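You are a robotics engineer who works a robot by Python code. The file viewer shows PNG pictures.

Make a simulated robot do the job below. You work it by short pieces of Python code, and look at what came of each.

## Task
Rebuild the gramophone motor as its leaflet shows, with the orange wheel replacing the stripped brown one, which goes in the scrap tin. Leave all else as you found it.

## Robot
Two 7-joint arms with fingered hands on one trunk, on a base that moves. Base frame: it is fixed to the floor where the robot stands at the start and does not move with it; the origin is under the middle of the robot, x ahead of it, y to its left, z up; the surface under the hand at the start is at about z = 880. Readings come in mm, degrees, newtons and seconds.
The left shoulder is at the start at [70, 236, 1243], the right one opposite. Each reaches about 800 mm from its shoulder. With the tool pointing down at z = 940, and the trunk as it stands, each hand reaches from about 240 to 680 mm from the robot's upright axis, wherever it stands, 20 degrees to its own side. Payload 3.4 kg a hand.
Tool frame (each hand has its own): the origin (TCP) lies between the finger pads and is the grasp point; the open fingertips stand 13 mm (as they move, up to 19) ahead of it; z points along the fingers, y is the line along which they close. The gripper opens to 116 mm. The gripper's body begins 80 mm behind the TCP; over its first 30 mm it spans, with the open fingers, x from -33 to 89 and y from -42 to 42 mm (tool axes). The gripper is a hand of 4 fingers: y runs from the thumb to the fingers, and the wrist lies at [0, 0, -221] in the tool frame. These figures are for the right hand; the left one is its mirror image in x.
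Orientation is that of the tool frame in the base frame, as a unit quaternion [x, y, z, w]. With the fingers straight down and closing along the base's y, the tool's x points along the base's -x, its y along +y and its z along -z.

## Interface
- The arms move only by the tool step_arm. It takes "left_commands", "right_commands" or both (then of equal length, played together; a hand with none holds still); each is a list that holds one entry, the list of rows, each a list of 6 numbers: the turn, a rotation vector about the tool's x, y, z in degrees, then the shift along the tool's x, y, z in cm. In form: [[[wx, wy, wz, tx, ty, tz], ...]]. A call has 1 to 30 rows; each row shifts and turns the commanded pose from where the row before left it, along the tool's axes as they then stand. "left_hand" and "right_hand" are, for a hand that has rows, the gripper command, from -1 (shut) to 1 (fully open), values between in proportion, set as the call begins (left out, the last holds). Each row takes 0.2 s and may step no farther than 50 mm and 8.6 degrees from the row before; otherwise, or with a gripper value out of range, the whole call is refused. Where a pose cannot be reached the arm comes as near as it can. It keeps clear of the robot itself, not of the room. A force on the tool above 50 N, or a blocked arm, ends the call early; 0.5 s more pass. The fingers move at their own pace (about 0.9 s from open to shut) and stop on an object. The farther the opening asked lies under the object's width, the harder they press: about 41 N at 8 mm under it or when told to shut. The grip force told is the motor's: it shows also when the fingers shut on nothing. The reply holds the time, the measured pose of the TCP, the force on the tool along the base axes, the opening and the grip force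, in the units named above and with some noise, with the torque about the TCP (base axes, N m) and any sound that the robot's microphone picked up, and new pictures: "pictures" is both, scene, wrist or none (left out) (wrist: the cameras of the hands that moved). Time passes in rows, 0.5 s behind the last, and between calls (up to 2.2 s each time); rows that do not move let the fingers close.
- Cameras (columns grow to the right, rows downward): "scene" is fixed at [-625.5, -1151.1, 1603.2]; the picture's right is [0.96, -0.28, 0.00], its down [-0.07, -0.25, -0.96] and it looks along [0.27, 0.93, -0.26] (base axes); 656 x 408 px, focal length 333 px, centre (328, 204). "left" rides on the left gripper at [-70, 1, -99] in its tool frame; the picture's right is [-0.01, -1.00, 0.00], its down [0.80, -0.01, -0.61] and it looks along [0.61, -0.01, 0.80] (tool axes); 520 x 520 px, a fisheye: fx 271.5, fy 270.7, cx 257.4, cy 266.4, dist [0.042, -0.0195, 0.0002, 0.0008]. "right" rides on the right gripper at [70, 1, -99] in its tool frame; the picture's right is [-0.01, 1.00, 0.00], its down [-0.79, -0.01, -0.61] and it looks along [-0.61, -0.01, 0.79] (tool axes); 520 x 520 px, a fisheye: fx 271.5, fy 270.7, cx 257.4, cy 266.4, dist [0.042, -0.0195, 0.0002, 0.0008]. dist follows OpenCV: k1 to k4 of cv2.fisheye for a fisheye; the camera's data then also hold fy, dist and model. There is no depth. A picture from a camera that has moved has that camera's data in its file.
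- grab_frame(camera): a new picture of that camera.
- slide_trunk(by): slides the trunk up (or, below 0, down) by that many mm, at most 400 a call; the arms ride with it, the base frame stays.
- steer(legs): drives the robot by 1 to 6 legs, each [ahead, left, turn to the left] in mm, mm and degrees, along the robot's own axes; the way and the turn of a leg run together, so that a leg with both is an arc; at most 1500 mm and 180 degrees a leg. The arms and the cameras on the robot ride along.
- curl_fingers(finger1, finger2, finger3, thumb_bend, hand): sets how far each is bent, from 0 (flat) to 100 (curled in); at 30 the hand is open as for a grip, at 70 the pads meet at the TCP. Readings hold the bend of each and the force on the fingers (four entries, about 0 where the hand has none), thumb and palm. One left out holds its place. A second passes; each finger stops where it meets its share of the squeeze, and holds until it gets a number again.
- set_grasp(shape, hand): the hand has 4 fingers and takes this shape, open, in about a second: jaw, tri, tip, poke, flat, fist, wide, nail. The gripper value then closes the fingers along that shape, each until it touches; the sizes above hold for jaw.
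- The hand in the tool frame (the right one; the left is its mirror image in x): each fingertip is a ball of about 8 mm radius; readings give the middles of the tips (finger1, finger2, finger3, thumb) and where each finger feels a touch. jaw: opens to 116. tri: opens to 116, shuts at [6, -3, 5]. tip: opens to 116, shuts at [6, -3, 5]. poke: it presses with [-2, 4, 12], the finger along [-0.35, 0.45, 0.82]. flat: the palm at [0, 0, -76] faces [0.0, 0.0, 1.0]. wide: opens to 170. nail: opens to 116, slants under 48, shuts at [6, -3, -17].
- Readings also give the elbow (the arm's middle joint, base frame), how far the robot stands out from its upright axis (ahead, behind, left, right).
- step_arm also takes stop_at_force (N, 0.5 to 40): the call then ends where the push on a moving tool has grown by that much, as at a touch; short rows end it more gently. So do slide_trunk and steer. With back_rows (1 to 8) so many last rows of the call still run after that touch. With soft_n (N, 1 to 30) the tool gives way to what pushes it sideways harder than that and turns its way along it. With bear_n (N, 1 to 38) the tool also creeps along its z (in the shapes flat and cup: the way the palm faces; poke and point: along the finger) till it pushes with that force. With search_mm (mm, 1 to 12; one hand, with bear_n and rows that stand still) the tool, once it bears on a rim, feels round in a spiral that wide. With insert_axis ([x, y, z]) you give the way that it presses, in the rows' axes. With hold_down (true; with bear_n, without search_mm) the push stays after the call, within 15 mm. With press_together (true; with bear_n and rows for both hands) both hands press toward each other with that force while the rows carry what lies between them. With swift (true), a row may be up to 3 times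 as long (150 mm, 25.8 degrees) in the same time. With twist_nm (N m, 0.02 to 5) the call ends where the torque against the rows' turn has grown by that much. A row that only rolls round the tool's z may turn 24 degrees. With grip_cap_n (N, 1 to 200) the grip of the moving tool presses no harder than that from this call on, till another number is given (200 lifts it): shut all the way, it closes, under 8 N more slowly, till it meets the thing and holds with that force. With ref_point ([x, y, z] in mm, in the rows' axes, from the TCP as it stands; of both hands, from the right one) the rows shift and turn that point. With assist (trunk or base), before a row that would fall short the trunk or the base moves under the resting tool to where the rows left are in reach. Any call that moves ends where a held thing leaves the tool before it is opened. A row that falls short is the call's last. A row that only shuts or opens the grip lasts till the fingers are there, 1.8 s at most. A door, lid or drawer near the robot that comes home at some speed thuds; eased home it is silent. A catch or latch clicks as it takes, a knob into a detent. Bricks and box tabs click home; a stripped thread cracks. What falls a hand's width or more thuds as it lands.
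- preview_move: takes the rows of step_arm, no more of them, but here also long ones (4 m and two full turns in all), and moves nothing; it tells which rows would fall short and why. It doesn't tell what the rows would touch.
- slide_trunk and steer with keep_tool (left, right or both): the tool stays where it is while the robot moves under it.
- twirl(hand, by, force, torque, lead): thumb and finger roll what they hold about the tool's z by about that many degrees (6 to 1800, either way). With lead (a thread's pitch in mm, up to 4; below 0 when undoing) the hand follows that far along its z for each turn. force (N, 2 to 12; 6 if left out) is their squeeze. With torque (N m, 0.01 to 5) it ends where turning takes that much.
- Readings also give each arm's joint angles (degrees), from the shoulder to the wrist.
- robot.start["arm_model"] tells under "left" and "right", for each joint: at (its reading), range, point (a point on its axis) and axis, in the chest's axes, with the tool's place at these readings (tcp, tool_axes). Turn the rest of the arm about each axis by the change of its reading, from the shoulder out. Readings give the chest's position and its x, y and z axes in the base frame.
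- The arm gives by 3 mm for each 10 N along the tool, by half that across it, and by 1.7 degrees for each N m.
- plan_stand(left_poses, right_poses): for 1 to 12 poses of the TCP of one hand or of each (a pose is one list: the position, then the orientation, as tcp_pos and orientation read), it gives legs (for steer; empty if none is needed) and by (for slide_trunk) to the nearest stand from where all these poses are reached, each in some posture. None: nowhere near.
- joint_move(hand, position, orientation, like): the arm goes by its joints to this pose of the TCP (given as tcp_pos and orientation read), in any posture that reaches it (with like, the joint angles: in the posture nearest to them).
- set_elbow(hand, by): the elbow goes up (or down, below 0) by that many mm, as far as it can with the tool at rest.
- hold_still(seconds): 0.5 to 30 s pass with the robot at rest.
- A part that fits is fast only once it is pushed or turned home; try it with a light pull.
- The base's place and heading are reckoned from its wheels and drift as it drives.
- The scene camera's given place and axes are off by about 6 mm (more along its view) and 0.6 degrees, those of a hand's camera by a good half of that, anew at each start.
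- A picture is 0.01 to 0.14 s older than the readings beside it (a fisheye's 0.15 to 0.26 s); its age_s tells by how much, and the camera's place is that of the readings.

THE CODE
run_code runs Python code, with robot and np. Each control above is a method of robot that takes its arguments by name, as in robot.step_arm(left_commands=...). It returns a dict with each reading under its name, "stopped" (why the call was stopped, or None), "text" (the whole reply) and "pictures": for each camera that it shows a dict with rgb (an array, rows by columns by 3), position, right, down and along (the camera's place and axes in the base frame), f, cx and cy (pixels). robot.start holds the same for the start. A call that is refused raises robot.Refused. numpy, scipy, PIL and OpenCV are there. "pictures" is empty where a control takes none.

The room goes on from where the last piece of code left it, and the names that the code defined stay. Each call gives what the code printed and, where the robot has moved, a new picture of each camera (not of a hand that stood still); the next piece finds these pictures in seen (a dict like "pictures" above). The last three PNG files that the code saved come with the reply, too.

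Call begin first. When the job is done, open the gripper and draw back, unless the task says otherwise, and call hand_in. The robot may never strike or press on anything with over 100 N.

Request:
begin()

```text
The code runs in /workdir/runs/start0.
clock: 0.0
left_tcp_pos: [406.9, 259.3, 1067.0]
left_orientation: [0.0, 1.0, -0.001, -0.001]
left_contact_force: [-0.1, -0.6, 0.4]
left_moment: [0.01, 0.01, 0.02]
left_grip_width: 115.9
left_grip_force: 0.1
left_shape: jaw
left_bend: [30.0, 30.0, 30.0, 30.0]
left_finger forces: [0.1, 0.1, 0.0, 0.0, 0.1, 0.0]
left_fingertips: [[-19.8, 66.2, 4.5], [19.5, 65.9, 4.8], [19.2, -65.8, 4.3], [-19.1, -65.5, 5.7]]
left_joint angles: [53.3, 58.3, -39.1, 120.5, 82.4, -114.7, 142.2]
left_elbow: [210.3, 461.0, 1165.5]
right_tcp_pos: [563.8, -79.5, 1165.9]
right_orientation: [0.0, 1.0, 0.0, -0.001]
right_contact_force: [0.3, -0.3, 0.2]
right_moment: [-0.05, -0.05, -0.01]
right_grip_width: 116.2
right_grip_force: 0.1
right_shape: jaw
right_bend: [30.0, 30.0, 30.0, 30.0]
right_finger forces: [0.1, 0.1, 0.0, 0.0, 0.1, 0.1]
right_fingertips: [[18.6, 66.0, 4.3], [-19.0, 66.2, 5.0], [-18.7, -65.3, 4.7], [19.0, -66.8, 4.7]]
right_joint angles: [110.5, 13.0, -97.6, 57.3, -71.7, 98.3, 134.3]
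right_elbow: [326.4, -271.0, 1331.7]
trunk travel left (down, up): [-750.0, 190.0]
robot x, y, heading: [0.2, 0.8, -0.0]
stands out: [614.0, 263.0, 537.0, 339.0]
chest position: [3.3, 0.7, 1242.5]
chest axes: [[1.0, 0.0, -0.003], [0.0, 1.0, -0.0009], [0.003, 0.0009, 1.0]]
at 0 s; pictures: scene, right, left
```

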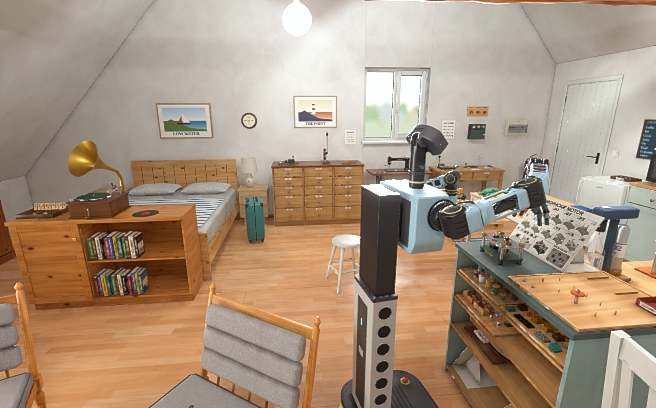

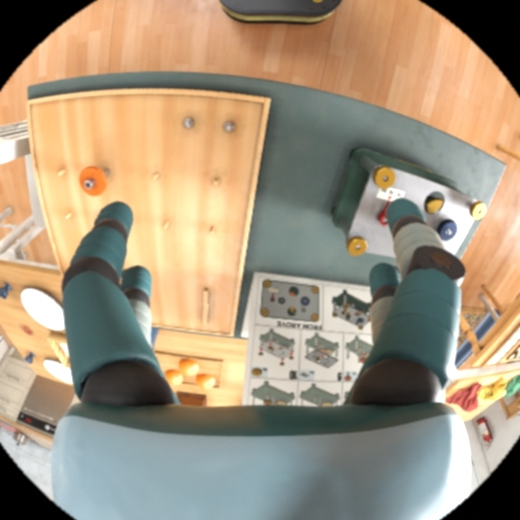

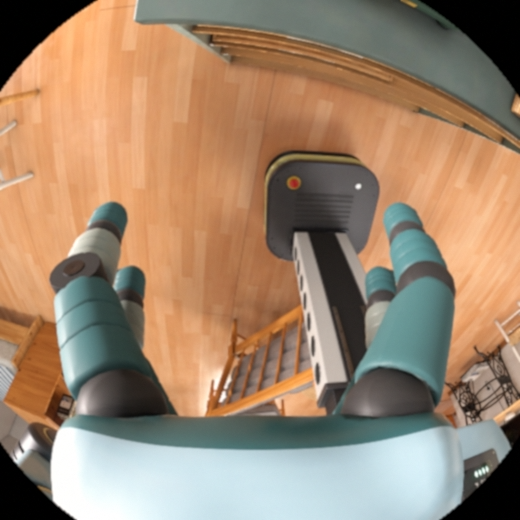

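```python
import numpy as np, cv2
from PIL import Image
from scipy.spatial.transform import Rotation as R
s=robot.start
print(s.keys())
for k,v in s['pictures'].items():
    print(k,{a:(b if a!='rgb' else b.shape) for a,b in v.items()})
print(s['arm_model'])
def save(img,name,crop=None,z=2):
    if crop: x0,y0,x1,y1=crop; img=img[y0:y1,x0:x1]
    im=Image.fromarray(np.ascontiguousarray(img)).resize((int(img.shape[1]*z),int(img.shape[0]*z)),Image.LANCZOS); im.save(name)
save(s['pictures']['scene']['rgb'],'a.png',(420,140,656,408),4)
save(s['pictures']['right']['rgb'][::-1,::-1],'b.png',None,2)
```

```text
dict_keys(['stopped', 'text', 'clock', 'left_tcp_pos', 'left_orientation', 'left_contact_force', 'left_moment', 'left_grip_width', 'left_grip_force', 'left_shape', 'left_bend', 'left_finger forces', 'left_fingertips', 'left_joint angles', 'left_elbow', 'right_tcp_pos', 'right_orientation', 'right_contact_force', 'right_moment', 'right_grip_width', 'right_grip_force', 'right_shape', 'right_bend', 'right_finger forces', 'right_fingertips', 'right_joint angles', 'right_elbow', 'trunk travel left (down, up)', 'robot x, y, heading', 'stands out', 'chest position', 'chest axes', 'pictures', 'arm_model'])
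scene {'position': array([ -625.5, -1151.1,  1603.2]), 'right': array([ 0.9609, -0.2768,  0.    ]), 'down': array([-0.0729, -0.2532, -0.9647]), 'along': array([ 0.267 ,  0.927 , -0.2635]), 'f': 333.1, 'cx': 328.0, 'cy': 204.0, 'age_s': 0.1, 'rgb': (408, 656, 3)}
right {'position': array([ 492.6,  -78.4, 1264. ]), 'right': array([ 9.2e-03,  1.0e+00, -4.0e-04]), 'down': array([ 0.7942, -0.007 ,  0.6077]), 'along': array([ 0.6077, -0.0059, -0.7942]), 'f': 271.5, 'cx': 257.4, 'cy': 266.4, 'fy': 270.7, 'dist': array([ 0.042 , -0.0195,  0.0002,  0.0008]), 'model': 'fisheye', 'age_s': 0.181, 'rgb': (520, 520, 3)}
left {'position': array([ 478. ,  258.6, 1166.3]), 'right': array([ 9.3e-03, -1.0e+00, -1.0e-04]), 'down': array([-0.7931, -0.0075,  0.6091]), 'along': array([-0.6091, -0.0056, -0.7931]), 'f': 271.5, 'cx': 257.4, 'cy': 266.4, 'fy': 270.7, 'dist': array([ 0.042 , -0.0195,  0.0002,  0.0008]), 'model': 'fisheye', 'age_s': 0.204, 'rgb': (520, 520, 3)}
{'left': {'at': [53.29, 58.3, -39.14, 120.47, 82.44, -114.67, 142.16], 'range': [[-66.0, 170.0], [-23.0, 147.0], [-147.0, 147.0], [2.0, 144.0], [-164.0, 164.0], [-115.0, 115.0], [-172.0, 172.0]], 'point': [[66.3, 168.1, 0.4], [66.3, 235.0, 0.5], [100.9, 304.8, -25.1], [207.3, 458.3, -76.2], [284.7, 404.8, -38.7], [399.4, 256.7, 47.8], [399.7, 256.7, -7.2]], 'axis': [[0.0, -1.0, -0.0009], [0.5954, -0.0007, 0.8034], [-0.4221, -0.8511, 0.3121], [0.1544, -0.4067, -0.9004], [-0.5559, 0.7177, -0.4195], [-0.7894, -0.6138, -0.0041], [-0.0046, -0.0008, 1.0]], 'slides': [False, False, False, False, False, False, False], 'tcp': [400.5, 256.8, -173.6], 'tool_axes': [[-1.0, -0.0005, -0.0046], [-0.0005, 1.0, 0.0007], [0.0046, 0.0008, -1.0]]}, 'right': {'at': [110.5, 13.05, -97.58, 57.33, -71.72, 98.32, 134.29], 'range': [[-66.0, 170.0], [-23.0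, 147.0], [-147.0, 147.0], [2.0, 144.0], [-164.0, 164.0], [-115.0, 115.0], [-172.0, 172.0]], 'point': [[66.3, -170.3, 0.1], [66.3, -237.2, 0.1], [141.0, -255.7, 28.3], [322.9, -271.3, 92.8], [409.6, -224.6, 116.3], [555.6, -82.0, 147.0], [555.9, -82.0, 92.0]], 'axis': [[0.0, -1.0, -0.0009], [0.353, 0.0008, -0.9356], [0.9115, -0.226, 0.3437], [-0.3221, 0.1276, 0.9381], [0.7074, 0.6909, 0.1489], [-0.6984, 0.7157, -0.0028], [0.005, 0.0009, -1.0]], 'slides': [False, False, False, False, False, False, False], 'tcp': [556.7, -81.8, -74.4], 'tool_axes': [[-1.0, -0.0002, -0.005], [-0.0002, 1.0, 0.0009], [0.005, 0.0009, -1.0]]}}
at 0 s; pictures: a.png, b.png
```

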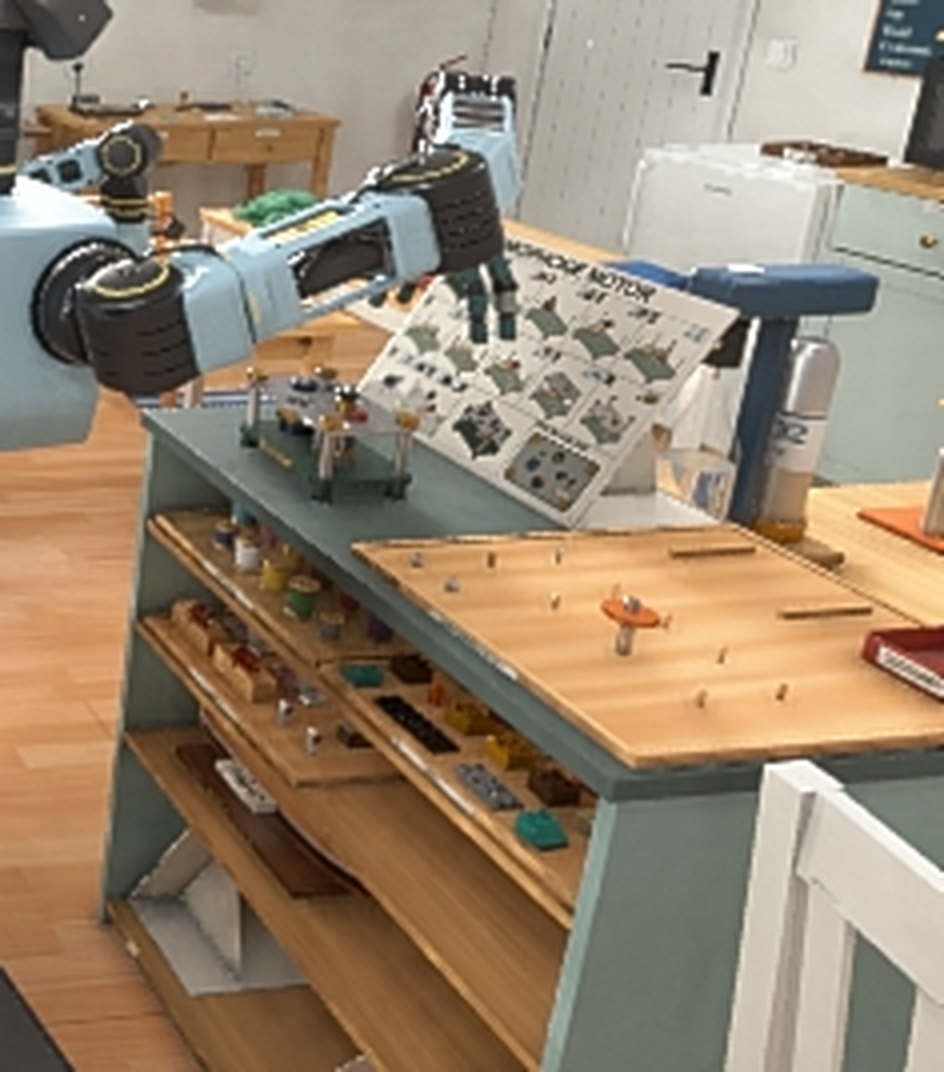

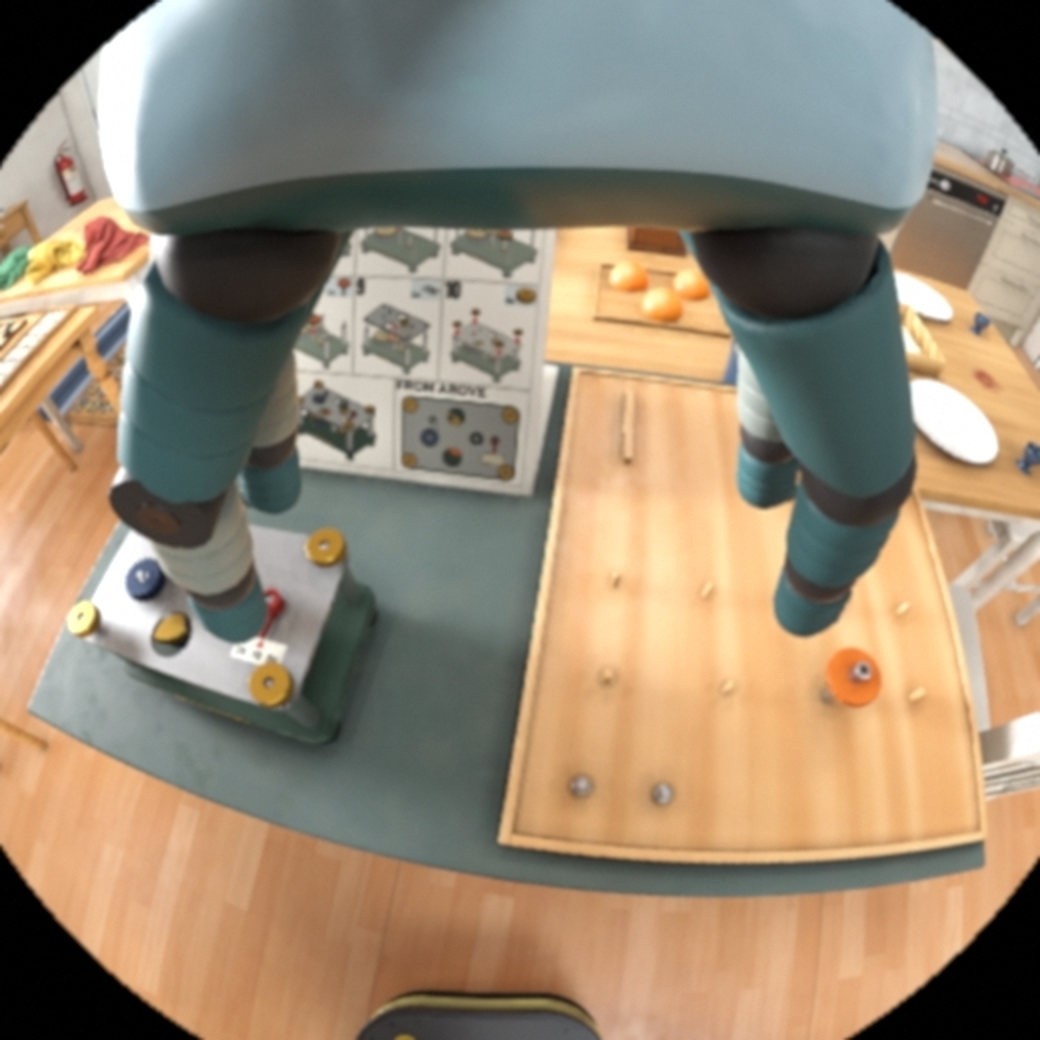

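```python
lib = r'''
import numpy as np, cv2, pickle
from PIL import Image, ImageDraw
from scipy.spatial.transform import Rotation as R
np.set_printoptions(precision=2,suppress=True,linewidth=160)
def save(img,name,crop=None,z=2):
    if crop: x0,y0,x1,y1=crop; img=img[y0:y1,x0:x1]
    im=Image.fromarray(np.ascontiguousarray(img)).resize((int(img.shape[1]*z),int(img.shape[0]*z)),Image.LANCZOS); im.save(name)
def camR(c): return np.array([c['right'],c['down'],c['along']],float)
def proj(c,P):
    P=np.asarray(P,float); q=(P-c['position'])@camR(c).T
    if c.get('model')=='fisheye':
        r=np.hypot(q[...,0],q[...,1])+1e-12; th=np.arctan2(r,q[...,2]); k=c['dist']
        td=th*(1+k[0]*th**2+k[1]*th**4+k[2]*th**6+k[3]*th**8)
        return np.stack([c['cx']+c['f']*td*q[...,0]/r,c['cy']+c['fy']*td*q[...,1]/r],-1)
    return np.stack([c['cx']+c['f']*q[...,0]/q[...,2],c['cy']+c['f']*q[...,1]/q[...,2]],-1)
def ray(c,uv):
    uv=np.asarray(uv,float)
    x=(uv[...,0]-c['cx'])/c['f']; y=(uv[...,1]-c['cy'])/c.get('fy',c['f'])
    if c.get('model')=='fisheye':
        td=np.hypot(x,y)+1e-12; th=td.copy(); k=c['dist']
        for i in range(12): th=td/(1+k[0]*th**2+k[1]*th**4+k[2]*th**6+k[3]*th**8)
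        q=np.stack([np.sin(th)*x/td,np.sin(th)*y/td,np.cos(th)],-1)
    else:
        q=np.stack([x,y,np.ones_like(x)],-1); q/=np.linalg.norm(q,axis=-1,keepdims=True)
    return q@camR(c)
def onz(c,uv,z):
    d=ray(c,uv); t=(z-c['position'][2])/d[...,2]
    return c['position']+d*np.asarray(t)[...,None]
def tri(obs):
    A=np.zeros((3,3));b=np.zeros(3)
    for c,uv in obs:
        d=ray(c,uv);M=np.eye(3)-np.outer(d,d);A+=M;b+=M@c['position']
    P=np.linalg.solve(A,b)
    return P,[float(np.linalg.norm(proj(c,P)-uv).round(1)) for c,uv in obs]
def warp(c,P):
    uv=proj(c,P).astype(np.float32)
    return cv2.remap(c['rgb'],uv[...,0],uv[...,1],cv2.INTER_CUBIC)
def view(c,target,fov=50,n=900,up=(0,0,1),name=None):
    a=np.asarray(target,float)-c['position'];a/=np.linalg.norm(a)
    r=np.cross(a,up);r/=np.linalg.norm(r);d=np.cross(a,r)
    f=n/2/np.tan(np.radians(fov/2));g=(np.arange(n)-n/2)/f
    P=c['position']+100*(a+g[None,:,None]*r+g[:,None,None]*d)
    v=dict(rgb=warp(c,P),position=c['position'],right=r,down=d,along=a,f=f,cx=n/2,cy=n/2)
    if name: Image.fromarray(v['rgb']).save(name)
    return v
def ortho(c,ctr,z,half=100,n=900,name=None,grid=20):
    s=2*half/n; g=(np.arange(n)-n/2)*s
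    P=np.zeros((n,n,3));P[...,0]=ctr[0]-g[:,None];P[...,1]=ctr[1]-g[None,:];P[...,2]=z
    im=Image.fromarray(warp(c,P))
    if grid:
        D=ImageDraw.Draw(im)
        xs=np.arange(np.ceil((ctr[0]-half)/grid)*grid,ctr[0]+half,grid);ys=np.arange(np.ceil((ctr[1]-half)/grid)*grid,ctr[1]+half,grid)
        for x in xs:
            v=n/2+(ctr[0]-x)/s; D.text((2,v-5),'%d'%x,fill=(255,0,0))
            for y in ys:
                u=n/2+(ctr[1]-y)/s; D.line([u-3,v,u+3,v],fill=(255,0,0));D.line([u,v-3,u,v+3],fill=(255,0,0))
        for y in ys: D.text((n/2+(ctr[1]-y)/s-8,2),'%d'%y,fill=(255,0,0))
    if name: im.save(name)
    return np.array(im)
'''
open('lib.py','w').write(lib); exec(lib)
c=s['pictures']['right']
for n,uv,z in [('nutA',(385,177),960),('nutB',(479,210),960),('nutC',(357,246),960),('orange',(93,181),915),('bench NL',(505,165),880),('bench NR',(28,86),880),('board NL',(270,99),885),('board FL',(234,336),885),('leaf BR',(254,273),880),('leaf B',(370,286),880)]:
    print(n,onz(c,uv,z))
ortho(c,(600,-130),880,500,1000,'a.png',100)
```

```text
nutA [588.58  76.59 960.  ]
nutB [620.94 253.96 960.  ]
nutC [690.7   57.83 960.  ]
orange [ 598.54 -321.83  915.  ]
bench NL [555.78 374.65 880.  ]
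bench NR [ 422.73 -440.91  880.  ]
board NL [508.79 -62.38 885.  ]
board FL [ 979.79 -135.64  885.  ]
leaf BR [801.5  -87.56 880.  ]
leaf B [837.83 143.06 880.  ]
at 0 s; pictures: a.png
```

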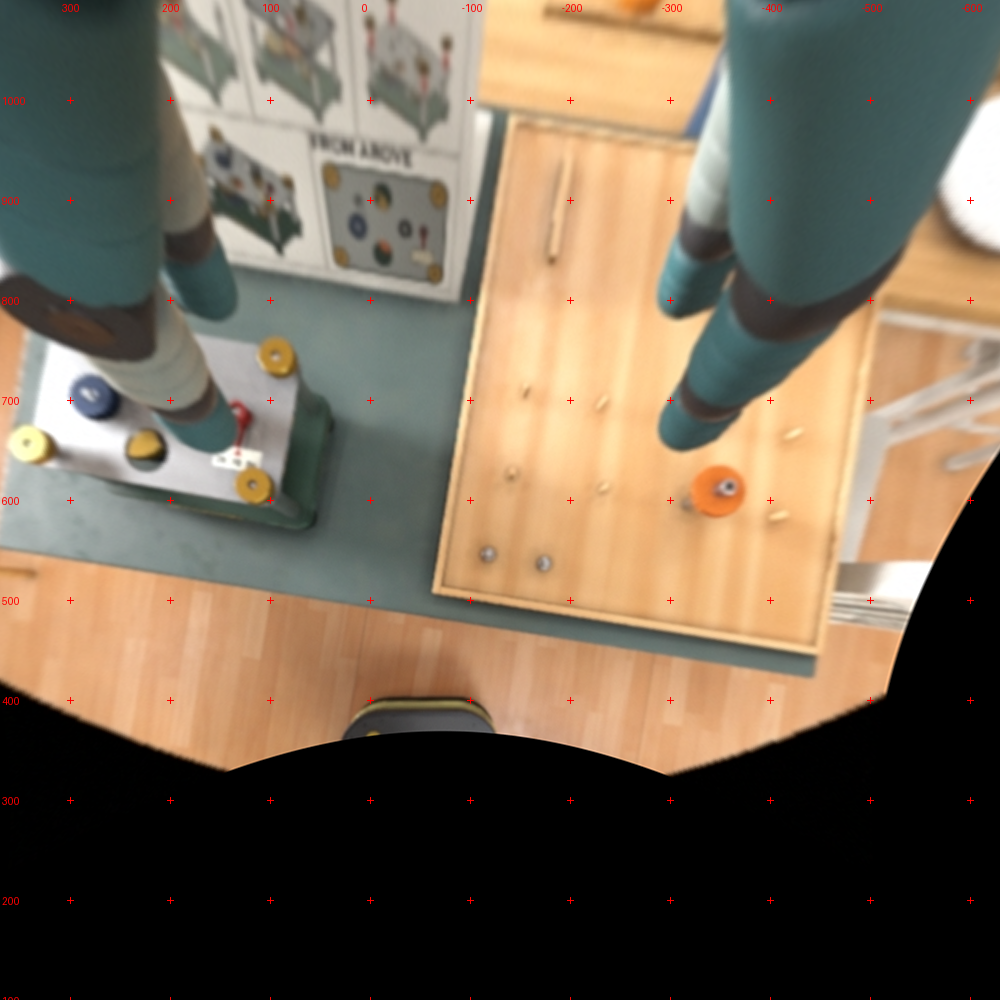

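```python
lib2 = r'''
ST={}
def upd(r):
    for k,v in r.items():
        if k not in('pictures','text'): ST[k]=v
    return r
def pose(h): return np.array(ST[h+'_tcp_pos'],float),R.from_quat(ST[h+'_orientation'])
R0=R.from_quat([0,1,0,0])
def ori(yaw=0,pitch=0,roll=0):
    # yaw about base z; pitch>0 tips the fingers forward(+x) ; roll>0 tips fingers to +y
    return R.from_euler('z',yaw,degrees=True)*R.from_euler('y',-pitch,degrees=True)*R.from_euler('x',roll,degrees=True)*R0
def mkrows(p0,r0,p1,r1,mm=40,deg=7,n=None):
    rv=(r0.inv()*r1).as_rotvec(); ang=np.degrees(np.linalg.norm(rv))
    if n is None: n=max(1,int(np.ceil(max(np.linalg.norm(p1-p0)/mm,ang/deg))))
    rows=[];r=r0
    for i in range(n):
        t=r.inv().apply((p1-p0)/n)/10
        rows.append([float(x) for x in list(np.degrees(rv/n))+list(t)]); r=r*R.from_rotvec(rv/n)
    return rows
def brief(h,r=None):
    p,q=pose(h); z=q.apply([0,0,1]); x=q.apply([-1,0,0])
    print(h,'p',p,'zax',z.round(3),'yaw %.1f'%np.degrees(np.arctan2(x[1],x[0])),'F',ST[h+'_contact_force'],'M',ST[h+'_moment'],'w',ST[h+'_grip_width'],'g',ST[h+'_grip_force'],'t',ST['clock'],'| stop:',ST.get('stopped'))
    if r is not None:
        ex=[l for l in r['text'].split('\n') if not any(l.startswith(k) for k in('left_','right_','clock','trunk travel','robot x','stands out','chest'))]
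        if ex: print('   ',' / '.join(ex))
def step(h,rows,grip=None,quiet=False,**kw):
    a={h+'_commands':[rows]}
    if grip is not None: a[h+'_hand']=float(grip)
    r=upd(robot.step_arm(**a,**kw))
    if not quiet or r['stopped']: brief(h,r)
    return r
def move(h,p=None,q=None,d=None,mm=40,deg=7,grip=None,quiet=False,**kw):
    p0,r0=pose(h)
    p1=p0.copy() if p is None else np.array(p,float)
    if d is not None: p1=p1+np.array(d,float)
    rows=mkrows(p0,r0,p1,r0 if q is None else q,mm,deg)
    while rows:
        r=step(h,rows[:30],grip,quiet or len(rows)>30,**kw); rows=rows[30:]
        if r['stopped']: break
    return r
def prev(h,p,q):
    p0,r0=pose(h)
    r=robot.preview_move(**{h+'_commands':[mkrows(p0,r0,np.array(p,float),q,60,10)]})
    print(r['text'])
PIC={}
def grab(h,key=None):
    r=robot.grab_frame(camera=h); c=r['pictures'][h]
    if key: PIC[key]=c
    return c
'''
open('lib2.py','w').write(lib2); exec(lib2)
upd(s)
print(onz(c,(280,22),150),onz(c,(280,22),0))
cl=s['pictures']['left']
print([onz(cl,uv,0) for uv in [(230,62),(400,118),(490,145)]])
print([onz(cl,uv,150) for uv in [(280,157),(360,160)]])
print([onz(cl,uv,880) for uv in [(136,22),(300,35),(490,135)]])
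prev('right',[720,60,1130],ori(-9,35))
```

```text
[229.62   5.25 150.  ] [194.21  16.52   0.  ]
[array([581.49, 365.75,   0.  ]), array([ 406.35, -363.71,    0.  ]), array([ 391.29, -950.7 ,    0.  ])]
[array([216.57, 171.61, 150.  ]), array([ 225.01, -143.06,  150.  ])]
[array([558.65, 377.88, 880.  ]), array([532.99, 219.19, 880.  ]), array([469.6 , -33.66, 880.  ])]
right hand would fall short: row 3, 4 (row 3: the arm is stretched; short by 15.0 mm and 2.0 degrees; no clear posture reaches the last pose from here; it does with the base 100.0 mm ahead and 0.0 to the left; it does with the tool turned by [14.0, -24.0, 12.0] degrees about the base axes; with assist the robot looks for a place from which the rows are in reach)
right fingertips at the last pose, as now bent (base frame): [[716.0, 126.0, 1115.0], [747.0, 121.0, 1137.0], [726.0, -10.0, 1137.0], [696.0, -5.0, 1115.0]]
at 0 s; pictures: scene
```

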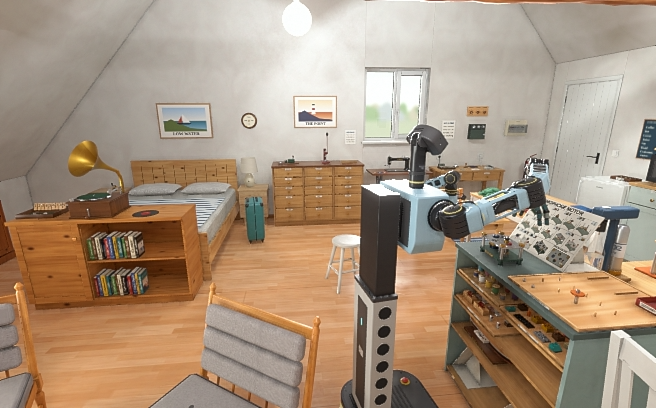

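```python
r=upd(robot.slide_trunk(by=60)); brief('left',r)
r=upd(robot.steer(legs=[[0,0,-9.3],[150,0,0]])); print(r['text'])
prev('right',[720,80,1150],ori(-9.3,35))
```

```text
left p [ 406.5  259.6 1126.2] zax [-0. -0. -1.] yaw -0.0 F [-0.4, 0.1, 0.5] M [-0.04, -0.01, 0.0] w 115.9 g 0.1 t 1.2 | stop: None
clock: 3.9
left_tcp_pos: [594.0, 164.5, 1126.2]
left_orientation: [0.081, 0.997, -0.001, -0.002]
left_contact_force: [0.1, 0.1, -0.6]
left_moment: [0.03, 0.02, 0.01]
left_grip_width: 115.9
left_grip_force: 0.1
left_shape: jaw
left_bend: [30.0, 30.0, 30.0, 30.0]
left_finger forces: [0.1, 0.0, 0.0, 0.1, 0.0, 0.1]
left_fingertips: [[-19.8, 66.2, 4.5], [19.5, 65.9, 4.8], [19.2, -65.8, 4.3], [-19.1, -65.5, 5.7]]
left_joint angles: [53.6, 58.4, -39.3, 120.4, 82.7, -114.7, 142.2]
left_elbow: [433.1, 395.3, 1225.0]
right_tcp_pos: [693.1, -195.8, 1224.3]
right_orientation: [0.082, 0.997, 0.0, -0.003]
right_contact_force: [0.5, 0.2, 0.1]
right_moment: [0.0, 0.03, -0.03]
right_grip_width: 116.2
right_grip_force: 0.1
right_shape: jaw
right_bend: [30.0, 30.0, 30.0, 30.0]
right_finger forces: [0.0, 0.0, 0.0, 0.0, 0.0, 0.1]
right_fingertips: [[18.6, 66.0, 4.3], [-19.0, 66.2, 5.0], [-18.7, -65.3, 4.7], [19.0, -66.8, 4.7]]
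right_joint angles: [110.8, 12.9, -98.0, 57.1, -71.3, 98.3, 134.2]
right_elbow: [424.5, -345.4, 1396.7]
trunk travel left (down, up): [-809.0, 131.0]
robot x, y, heading: [148.5, -25.1, -9.4]
stands out: [617.0, 263.0, 537.0, 338.0]
chest position: [153.4, -25.4, 1302.8]
chest axes: [[0.9865, -0.1636, -0.0045], [0.1636, 0.9865, -0.0009], [0.0046, 0.0001, 1.0]]
right hand would fall short: row 5 (row 5: the arm would meet the robot's body; short by 27.0 mm and 4.0 degrees; no clear posture reaches the last pose from here; it does with the base 100.0 mm ahead and 0.0 to the left; it does with the tool turned by [12.0, -2.0, 9.0] degrees about the base axes; with assist the robot looks for a place from which the rows are in reach)
right fingertips at the last pose, as now bent (base frame): [[715.0, 146.0, 1136.0], [746.0, 141.0, 1158.0], [724.0, 11.0, 1158.0], [694.0, 16.0, 1136.0]]
at 4 s; pictures: scene, right, left
```

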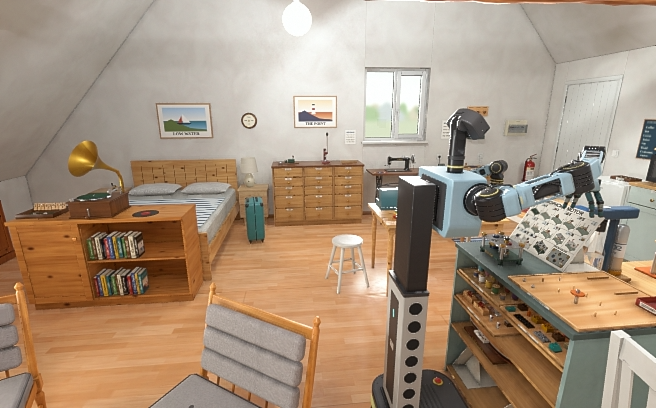

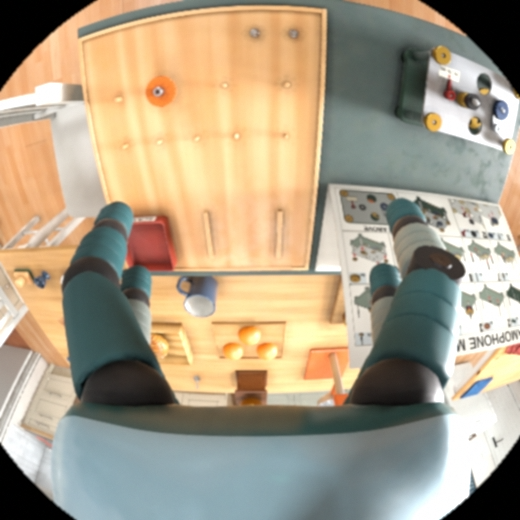

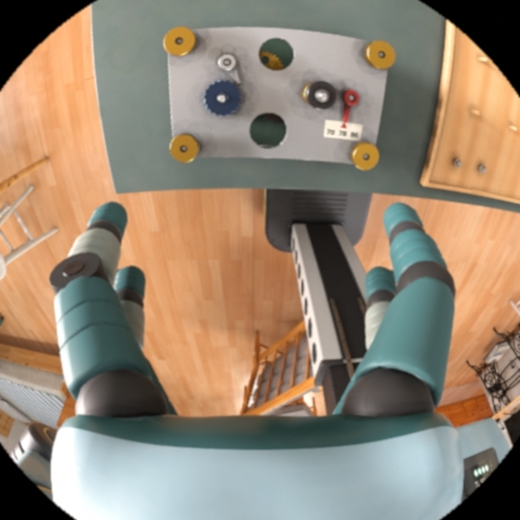

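```python
PIC['L0']=seen['left'];PIC['R0']=seen['right'];PIC['Rs']=s['pictures']['right'];PIC['S0']=s['pictures']['scene']
ortho(PIC['L0'],(655,155),960,130,1000,'a.png',20)
ortho(PIC['R0'],(720,-270),885,300,1000,'b.png',50)
p0,q0=pose('left')
for yaw in (-189.3,170.7):
    rows=[[0,0,22.5*(1 if yaw<0 else -1),0,0,0]]*8
    print(robot.preview_move(left_commands=[rows])['text'])
```

```text
every row is in reach
left fingertips at the last pose, as now bent (base frame): [[561.0, 101.0, 1122.0], [599.0, 95.0, 1122.0], [620.0, 225.0, 1122.0], [583.0, 231.0, 1122.0]]
left hand would fall short: row 2, 3, 4, 5, 6, 7, 8 (row 2: joint 3, 7 at its end (1 is at the shoulder); short by 2.0 mm and 8.0 degrees; another posture of the arm reaches the last pose; with assist the robot looks for a place from which the rows are in reach)
left fingertips at the last pose, as now bent (base frame): [[561.0, 101.0, 1122.0], [599.0, 95.0, 1122.0], [620.0, 225.0, 1122.0], [583.0, 231.0, 1122.0]]
at 4 s; pictures: scene, a.png, b.png
```

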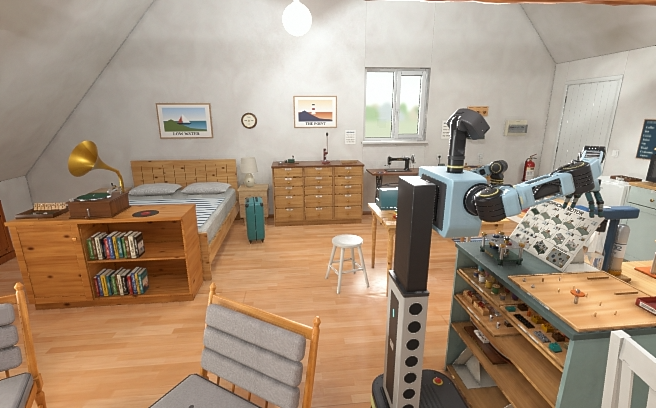

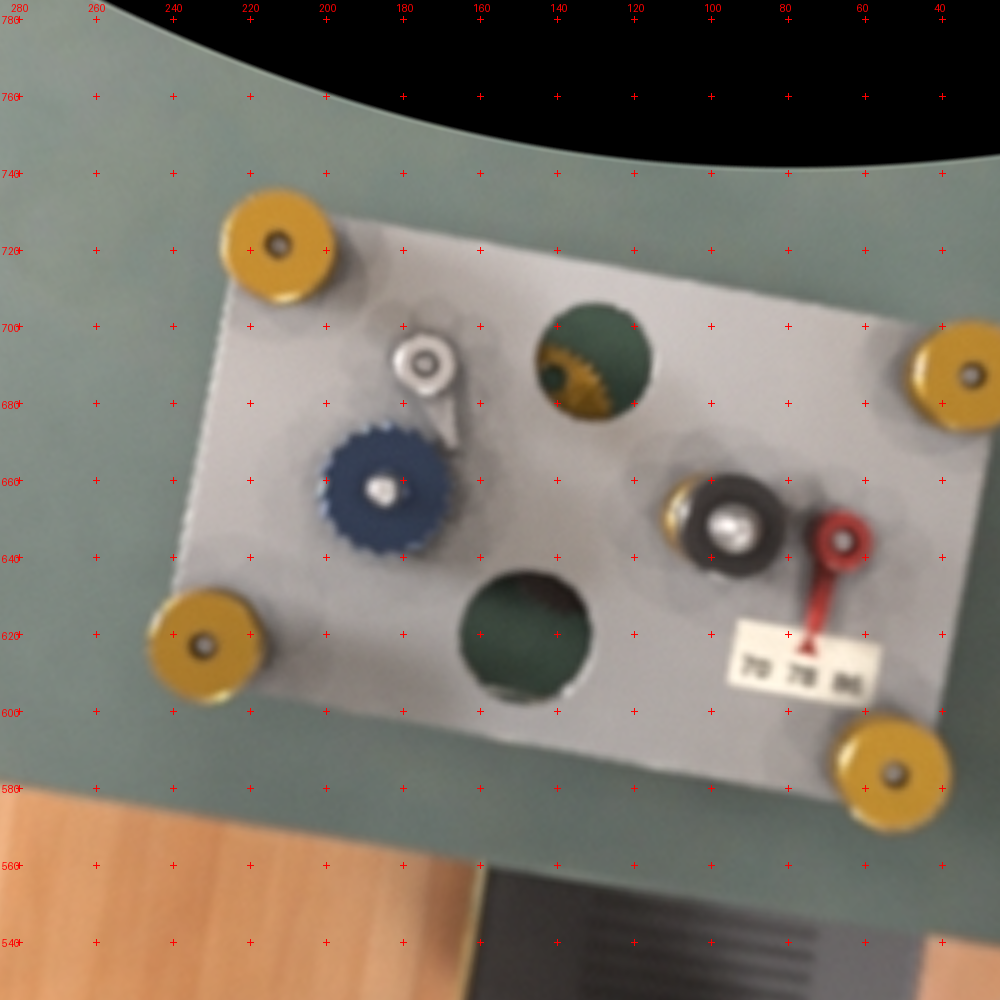

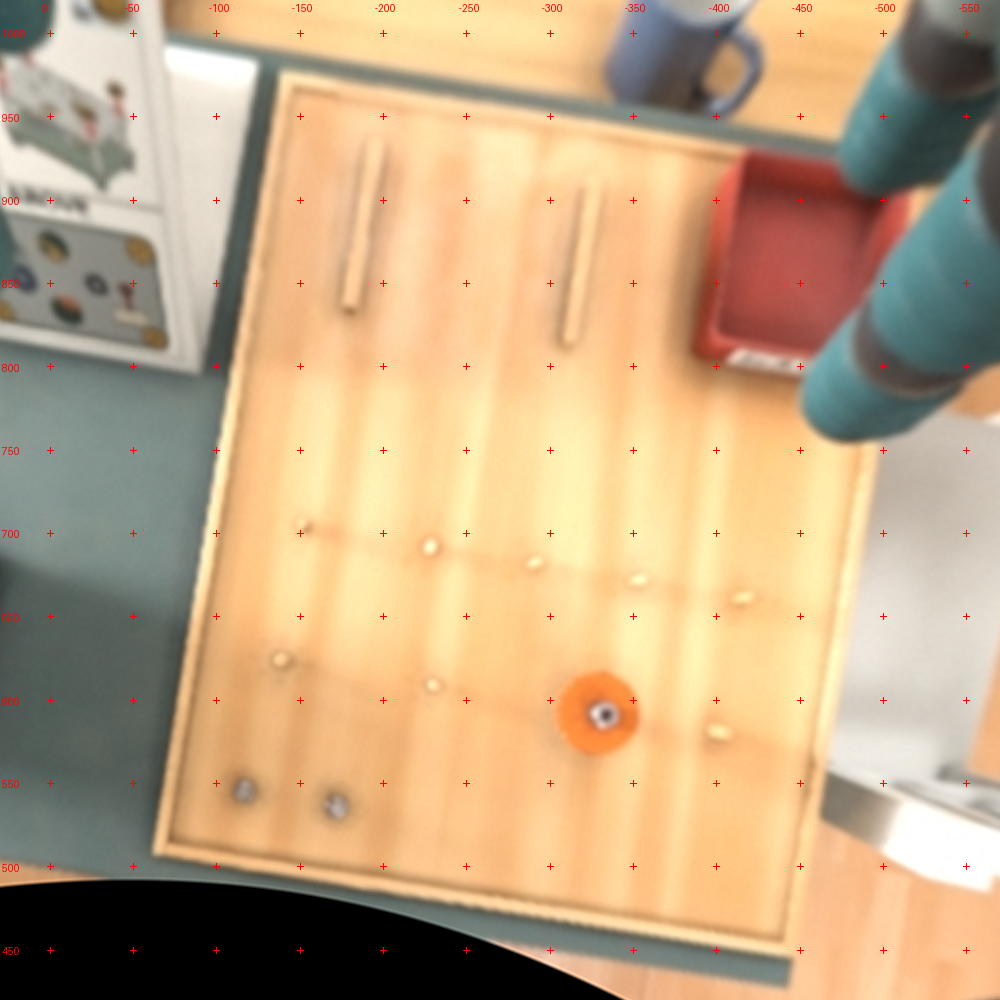

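```python
r=step('left',[[0,0,22.5,0,0,0]]*8)
print(ST['left_joint angles'])
def oriL(yaw=0,pitch=0,roll=0): return ori(yaw,pitch,roll)*R.from_euler('z',180,degrees=True)
prev('left',[720,140,1120],oriL(-9.3,30))
r=move('left',[700,140,1120],oriL(-9.3,30))
c=grab('left','leaf1')
view(c,(890,110,1000),90,1100,name='a.png');
```

```text
left p [ 594.1  164.6 1126.2] zax [-0.  0. -1.] yaw 170.6 F [0.4, -0.5, -1.1] M [-0.02, -0.04, -0.02] w 115.9 g 0.2 t 6.1 | stop: None
    left joints allow a turn about the tool's z of: [130.0, -210.0]
[67.8, 64.5, -56.1, 120.2, 88.6, -106.5, -37.3]
every row is in reach
left fingertips at the last pose, as now bent (base frame): [[692.0, 75.0, 1108.0], [725.0, 70.0, 1127.0], [746.0, 200.0, 1127.0], [714.0, 206.0, 1108.0]]
left p [ 697.5  139.8 1122.1] zax [ 0.49 -0.09 -0.86] yaw 170.5 F [-0.9, 0.0, -0.3] M [0.01, -0.02, -0.01] w 115.9 g 0.1 t 8.3 | stop: None
    left joints allow a turn about the tool's z of: [140.0, -240.0]
at 8 s; pictures: scene, left, a.png
```

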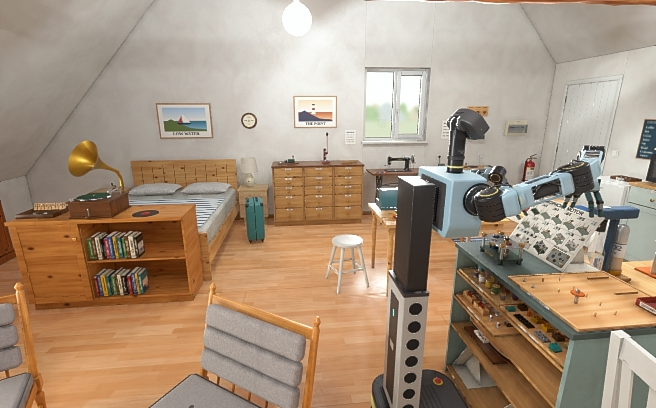

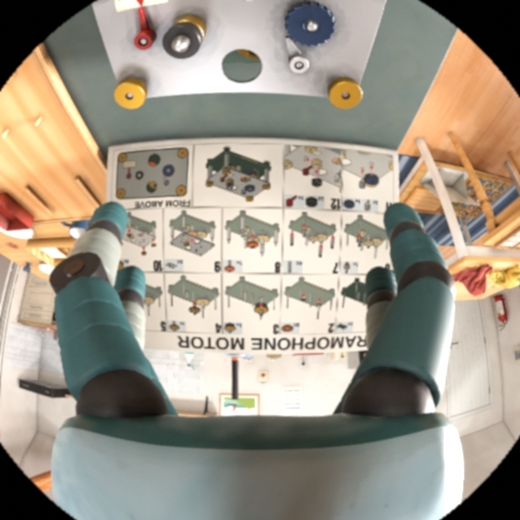

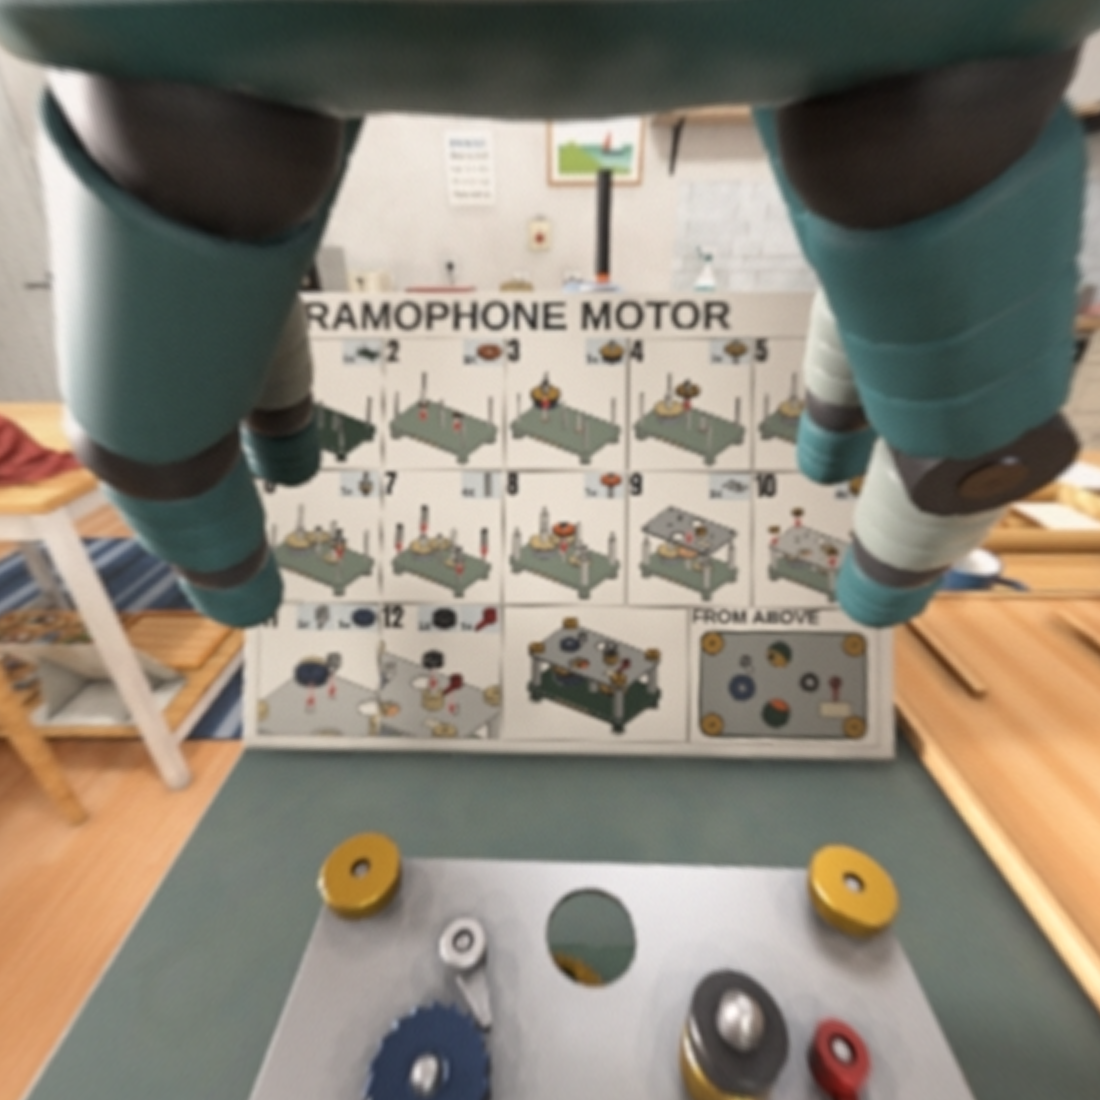

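```python
TR=tri([(PIC['S0'],(604.5,218.8)),(PIC['R0'],(350,367))]);print(TR)
BR=tri([(PIC['S0'],(563,271.3)),(PIC['R0'],(328,184)),(PIC['Rs'],(254,273)),(PIC['leaf1'],(109,147))]);print(BR)
print(onz(PIC['leaf1'],(109,147),880),onz(PIC['leaf1'],(398,152),880))
for n,obs in dict(nFR=[('L0',(380,54)),('leaf1',(130,94)),('R0',(433,122)),('Rs',(357,246))],nFL=[('L0',(180,41)),('leaf1',(346,93)),('R0',(510,146))],nNR=[('L0',(365,156)),('R0',(442,55)),('Rs',(385,177))],nNL=[('L0',(184,148)),('Rs',(479,210))]).items():
    print(n,tri([(PIC[k],uv) for k,uv in obs]))
print(PIC['leaf1']['position'])
```

```text
(array([ 967.15, -115.2 , 1136.55]), [2.2, 5.8])
(array([797.38, -93.7 , 890.7 ]), [3.8, 2.0, 4.1, 4.2])
[797.32 -99.58 880.  ] [873.37 320.63 880.  ]
nFR (array([679.65,  44.57, 983.78]), [6.2, 4.6, 0.5, 3.8])
nFL (array([710.58, 206.  , 984.94]), [5.0, 4.9, 1.2])
nNR (array([586.  ,  63.51, 980.79]), [5.1, 0.3, 4.0])
nNL (array([616.32, 229.09, 978.61]), [5.4, 3.3])
[ 589.4  156.9 1171.9]
at 8 s; pictures: none, as the robot has not moved
```

```python
LB=np.array([797,-97,882.]); e1=np.array([.178,.984,0]); uu=np.array([.984,-.178,0]); e2=.555*uu+np.array([0,0,.832]); nn=-.832*uu+np.array([0,0,.555])
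CAMOFF={'left':np.array([-70,1,-99.]),'right':np.array([70,1,-99.])}
def leafimg(c,a0,a1,b0,b1,sc=4,name=None):
    A=np.arange(a1,a0,-1/sc);B=np.arange(b1,b0,-1/sc)
    P=LB+A[None,:,None]*e1+B[:,None,None]*e2
    im=warp(c,P)
    if name: Image.fromarray(im).save(name)
    return im
r=upd(robot.set_grasp(shape='wide',hand='left'))
def leafpose(a,b,dist,pitch):
    q=oriL(-10,pitch); C=LB+a*e1+b*e2+dist*nn
    p=C-q.apply(CAMOFF['left']); print('cam',C,'tcp',p,'clear',(p-LB)@nn)
    return p,q
p,q=leafpose(330,215,165,35); prev('left',p,q)
r=move('left',p,q,stop_at_force=None) if False else move('left',p,q,mm=25)
c=grab('left','leaf2'); leafimg(c,200,430,80,310,5,'a.png');
```

```text
cam [ 838.07  230.92 1152.46] tcp [ 950.64  212.08 1111.51] clear 47.37102625043739
every row is in reach
left fingertips at the last pose, as now bent (base frame): [[910.0, 124.0, 1112.0], [941.0, 118.0, 1133.0], [972.0, 304.0, 1134.0], [942.0, 310.0, 1112.0]]
left p [ 948.   212.9 1111.4] zax [ 0.56 -0.09 -0.82] yaw 170.3 F [0.2, -0.3, -0.9] M [0.01, -0.03, 0.0] w 169.9 g 0.2 t 12.7 | stop: None
    left joints allow a turn about the tool's z of: [80.0, -270.0]
at 13 s; pictures: scene, left, a.png
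```

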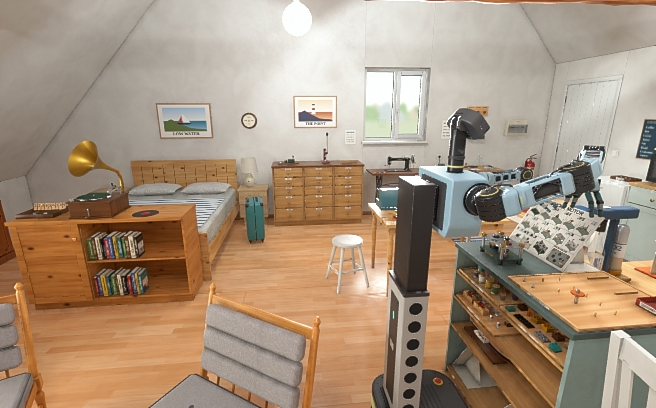

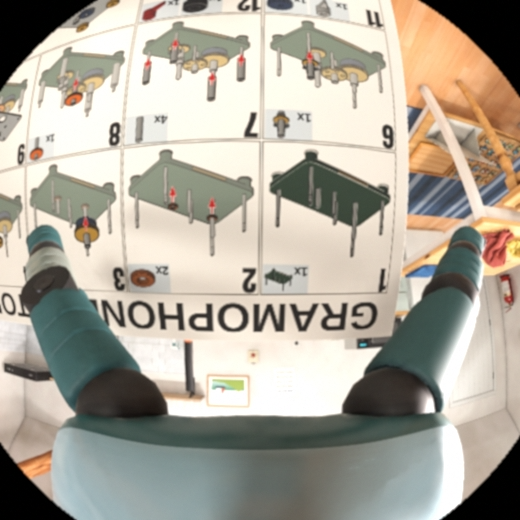

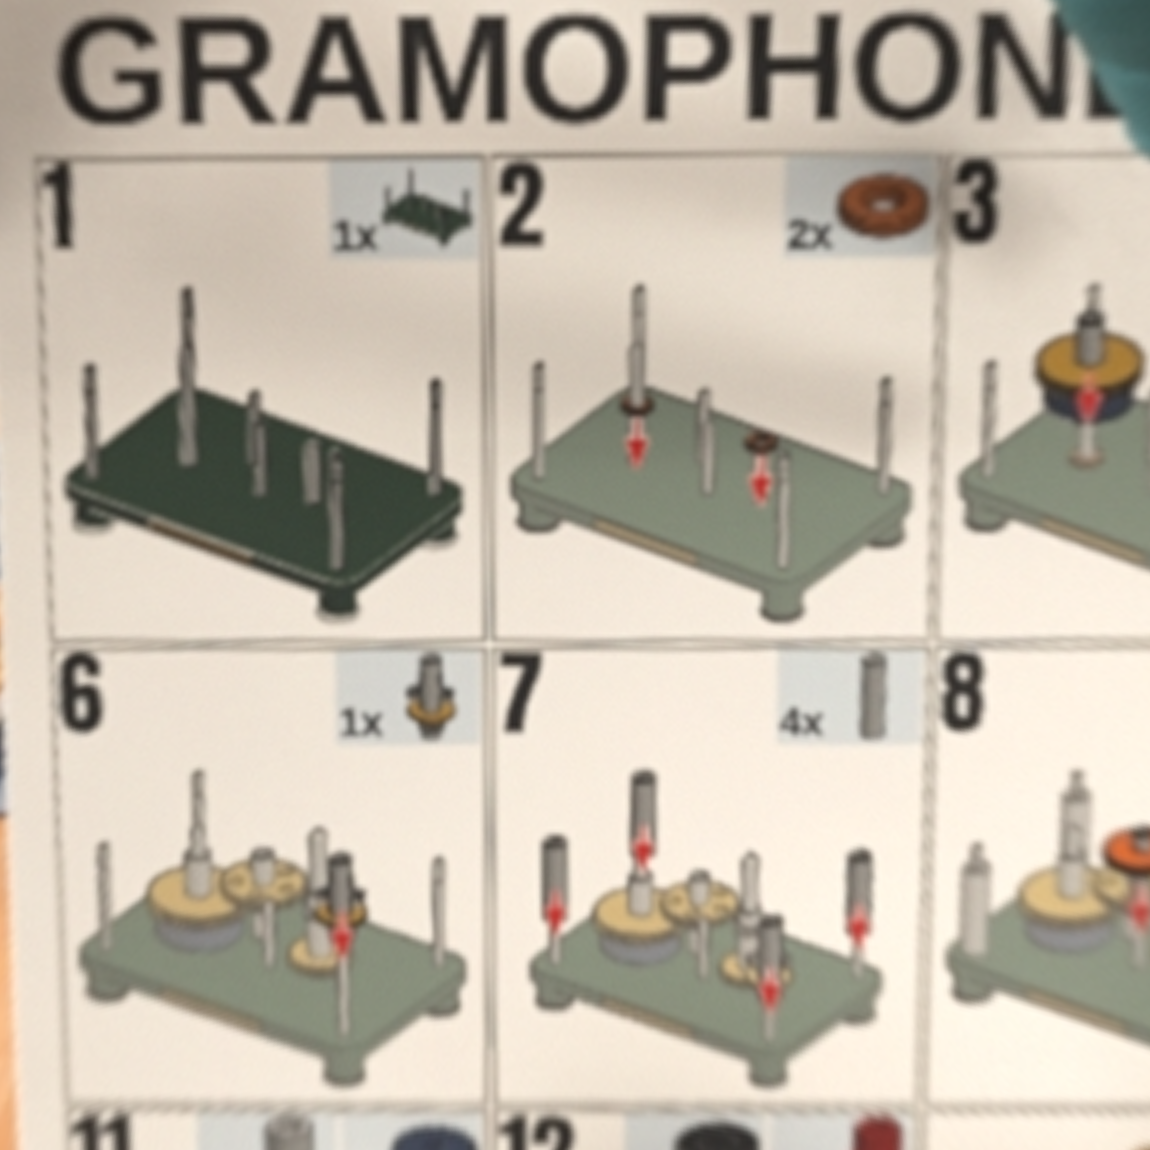

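```python
p,q=leafpose(190,195,160,40); r=move('left',p,q,mm=30,quiet=True)
c=grab('left','leaf3'); leafimg(c,80,270,85,285,6,'a.png');
p,q=leafpose(85,195,160,40); prev('left',p,q); r=move('left',p,q,mm=30)
c=grab('left','leaf4'); leafimg(c,0,190,85,285,6,'b.png');
```

```text
cam [ 806.32   94.39 1133.04] tcp [ 921.97   75.01 1102.2 ] clear 45.36859058129437
cam [ 787.63   -8.93 1133.04] tcp [ 903.28  -28.31 1102.2 ] clear 45.36859058129441
every row is in reach
left fingertips at the last pose, as now bent (base frame): [[861.0, -116.0, 1101.0], [889.0, -121.0, 1125.0], [922.0, 64.0, 1125.0], [893.0, 70.0, 1101.0]]
left p [ 900.6  -29.3 1103.4] zax [ 0.64 -0.11 -0.76] yaw 169.9 F [0.0, 0.5, 0.7] M [0.02, -0.03, -0.01] w 169.9 g 0.1 t 16.3 | stop: None
    left joints allow a turn about the tool's z of: [130.0, -260.0]
at 16 s; pictures: scene, left, a.png, b.png
```

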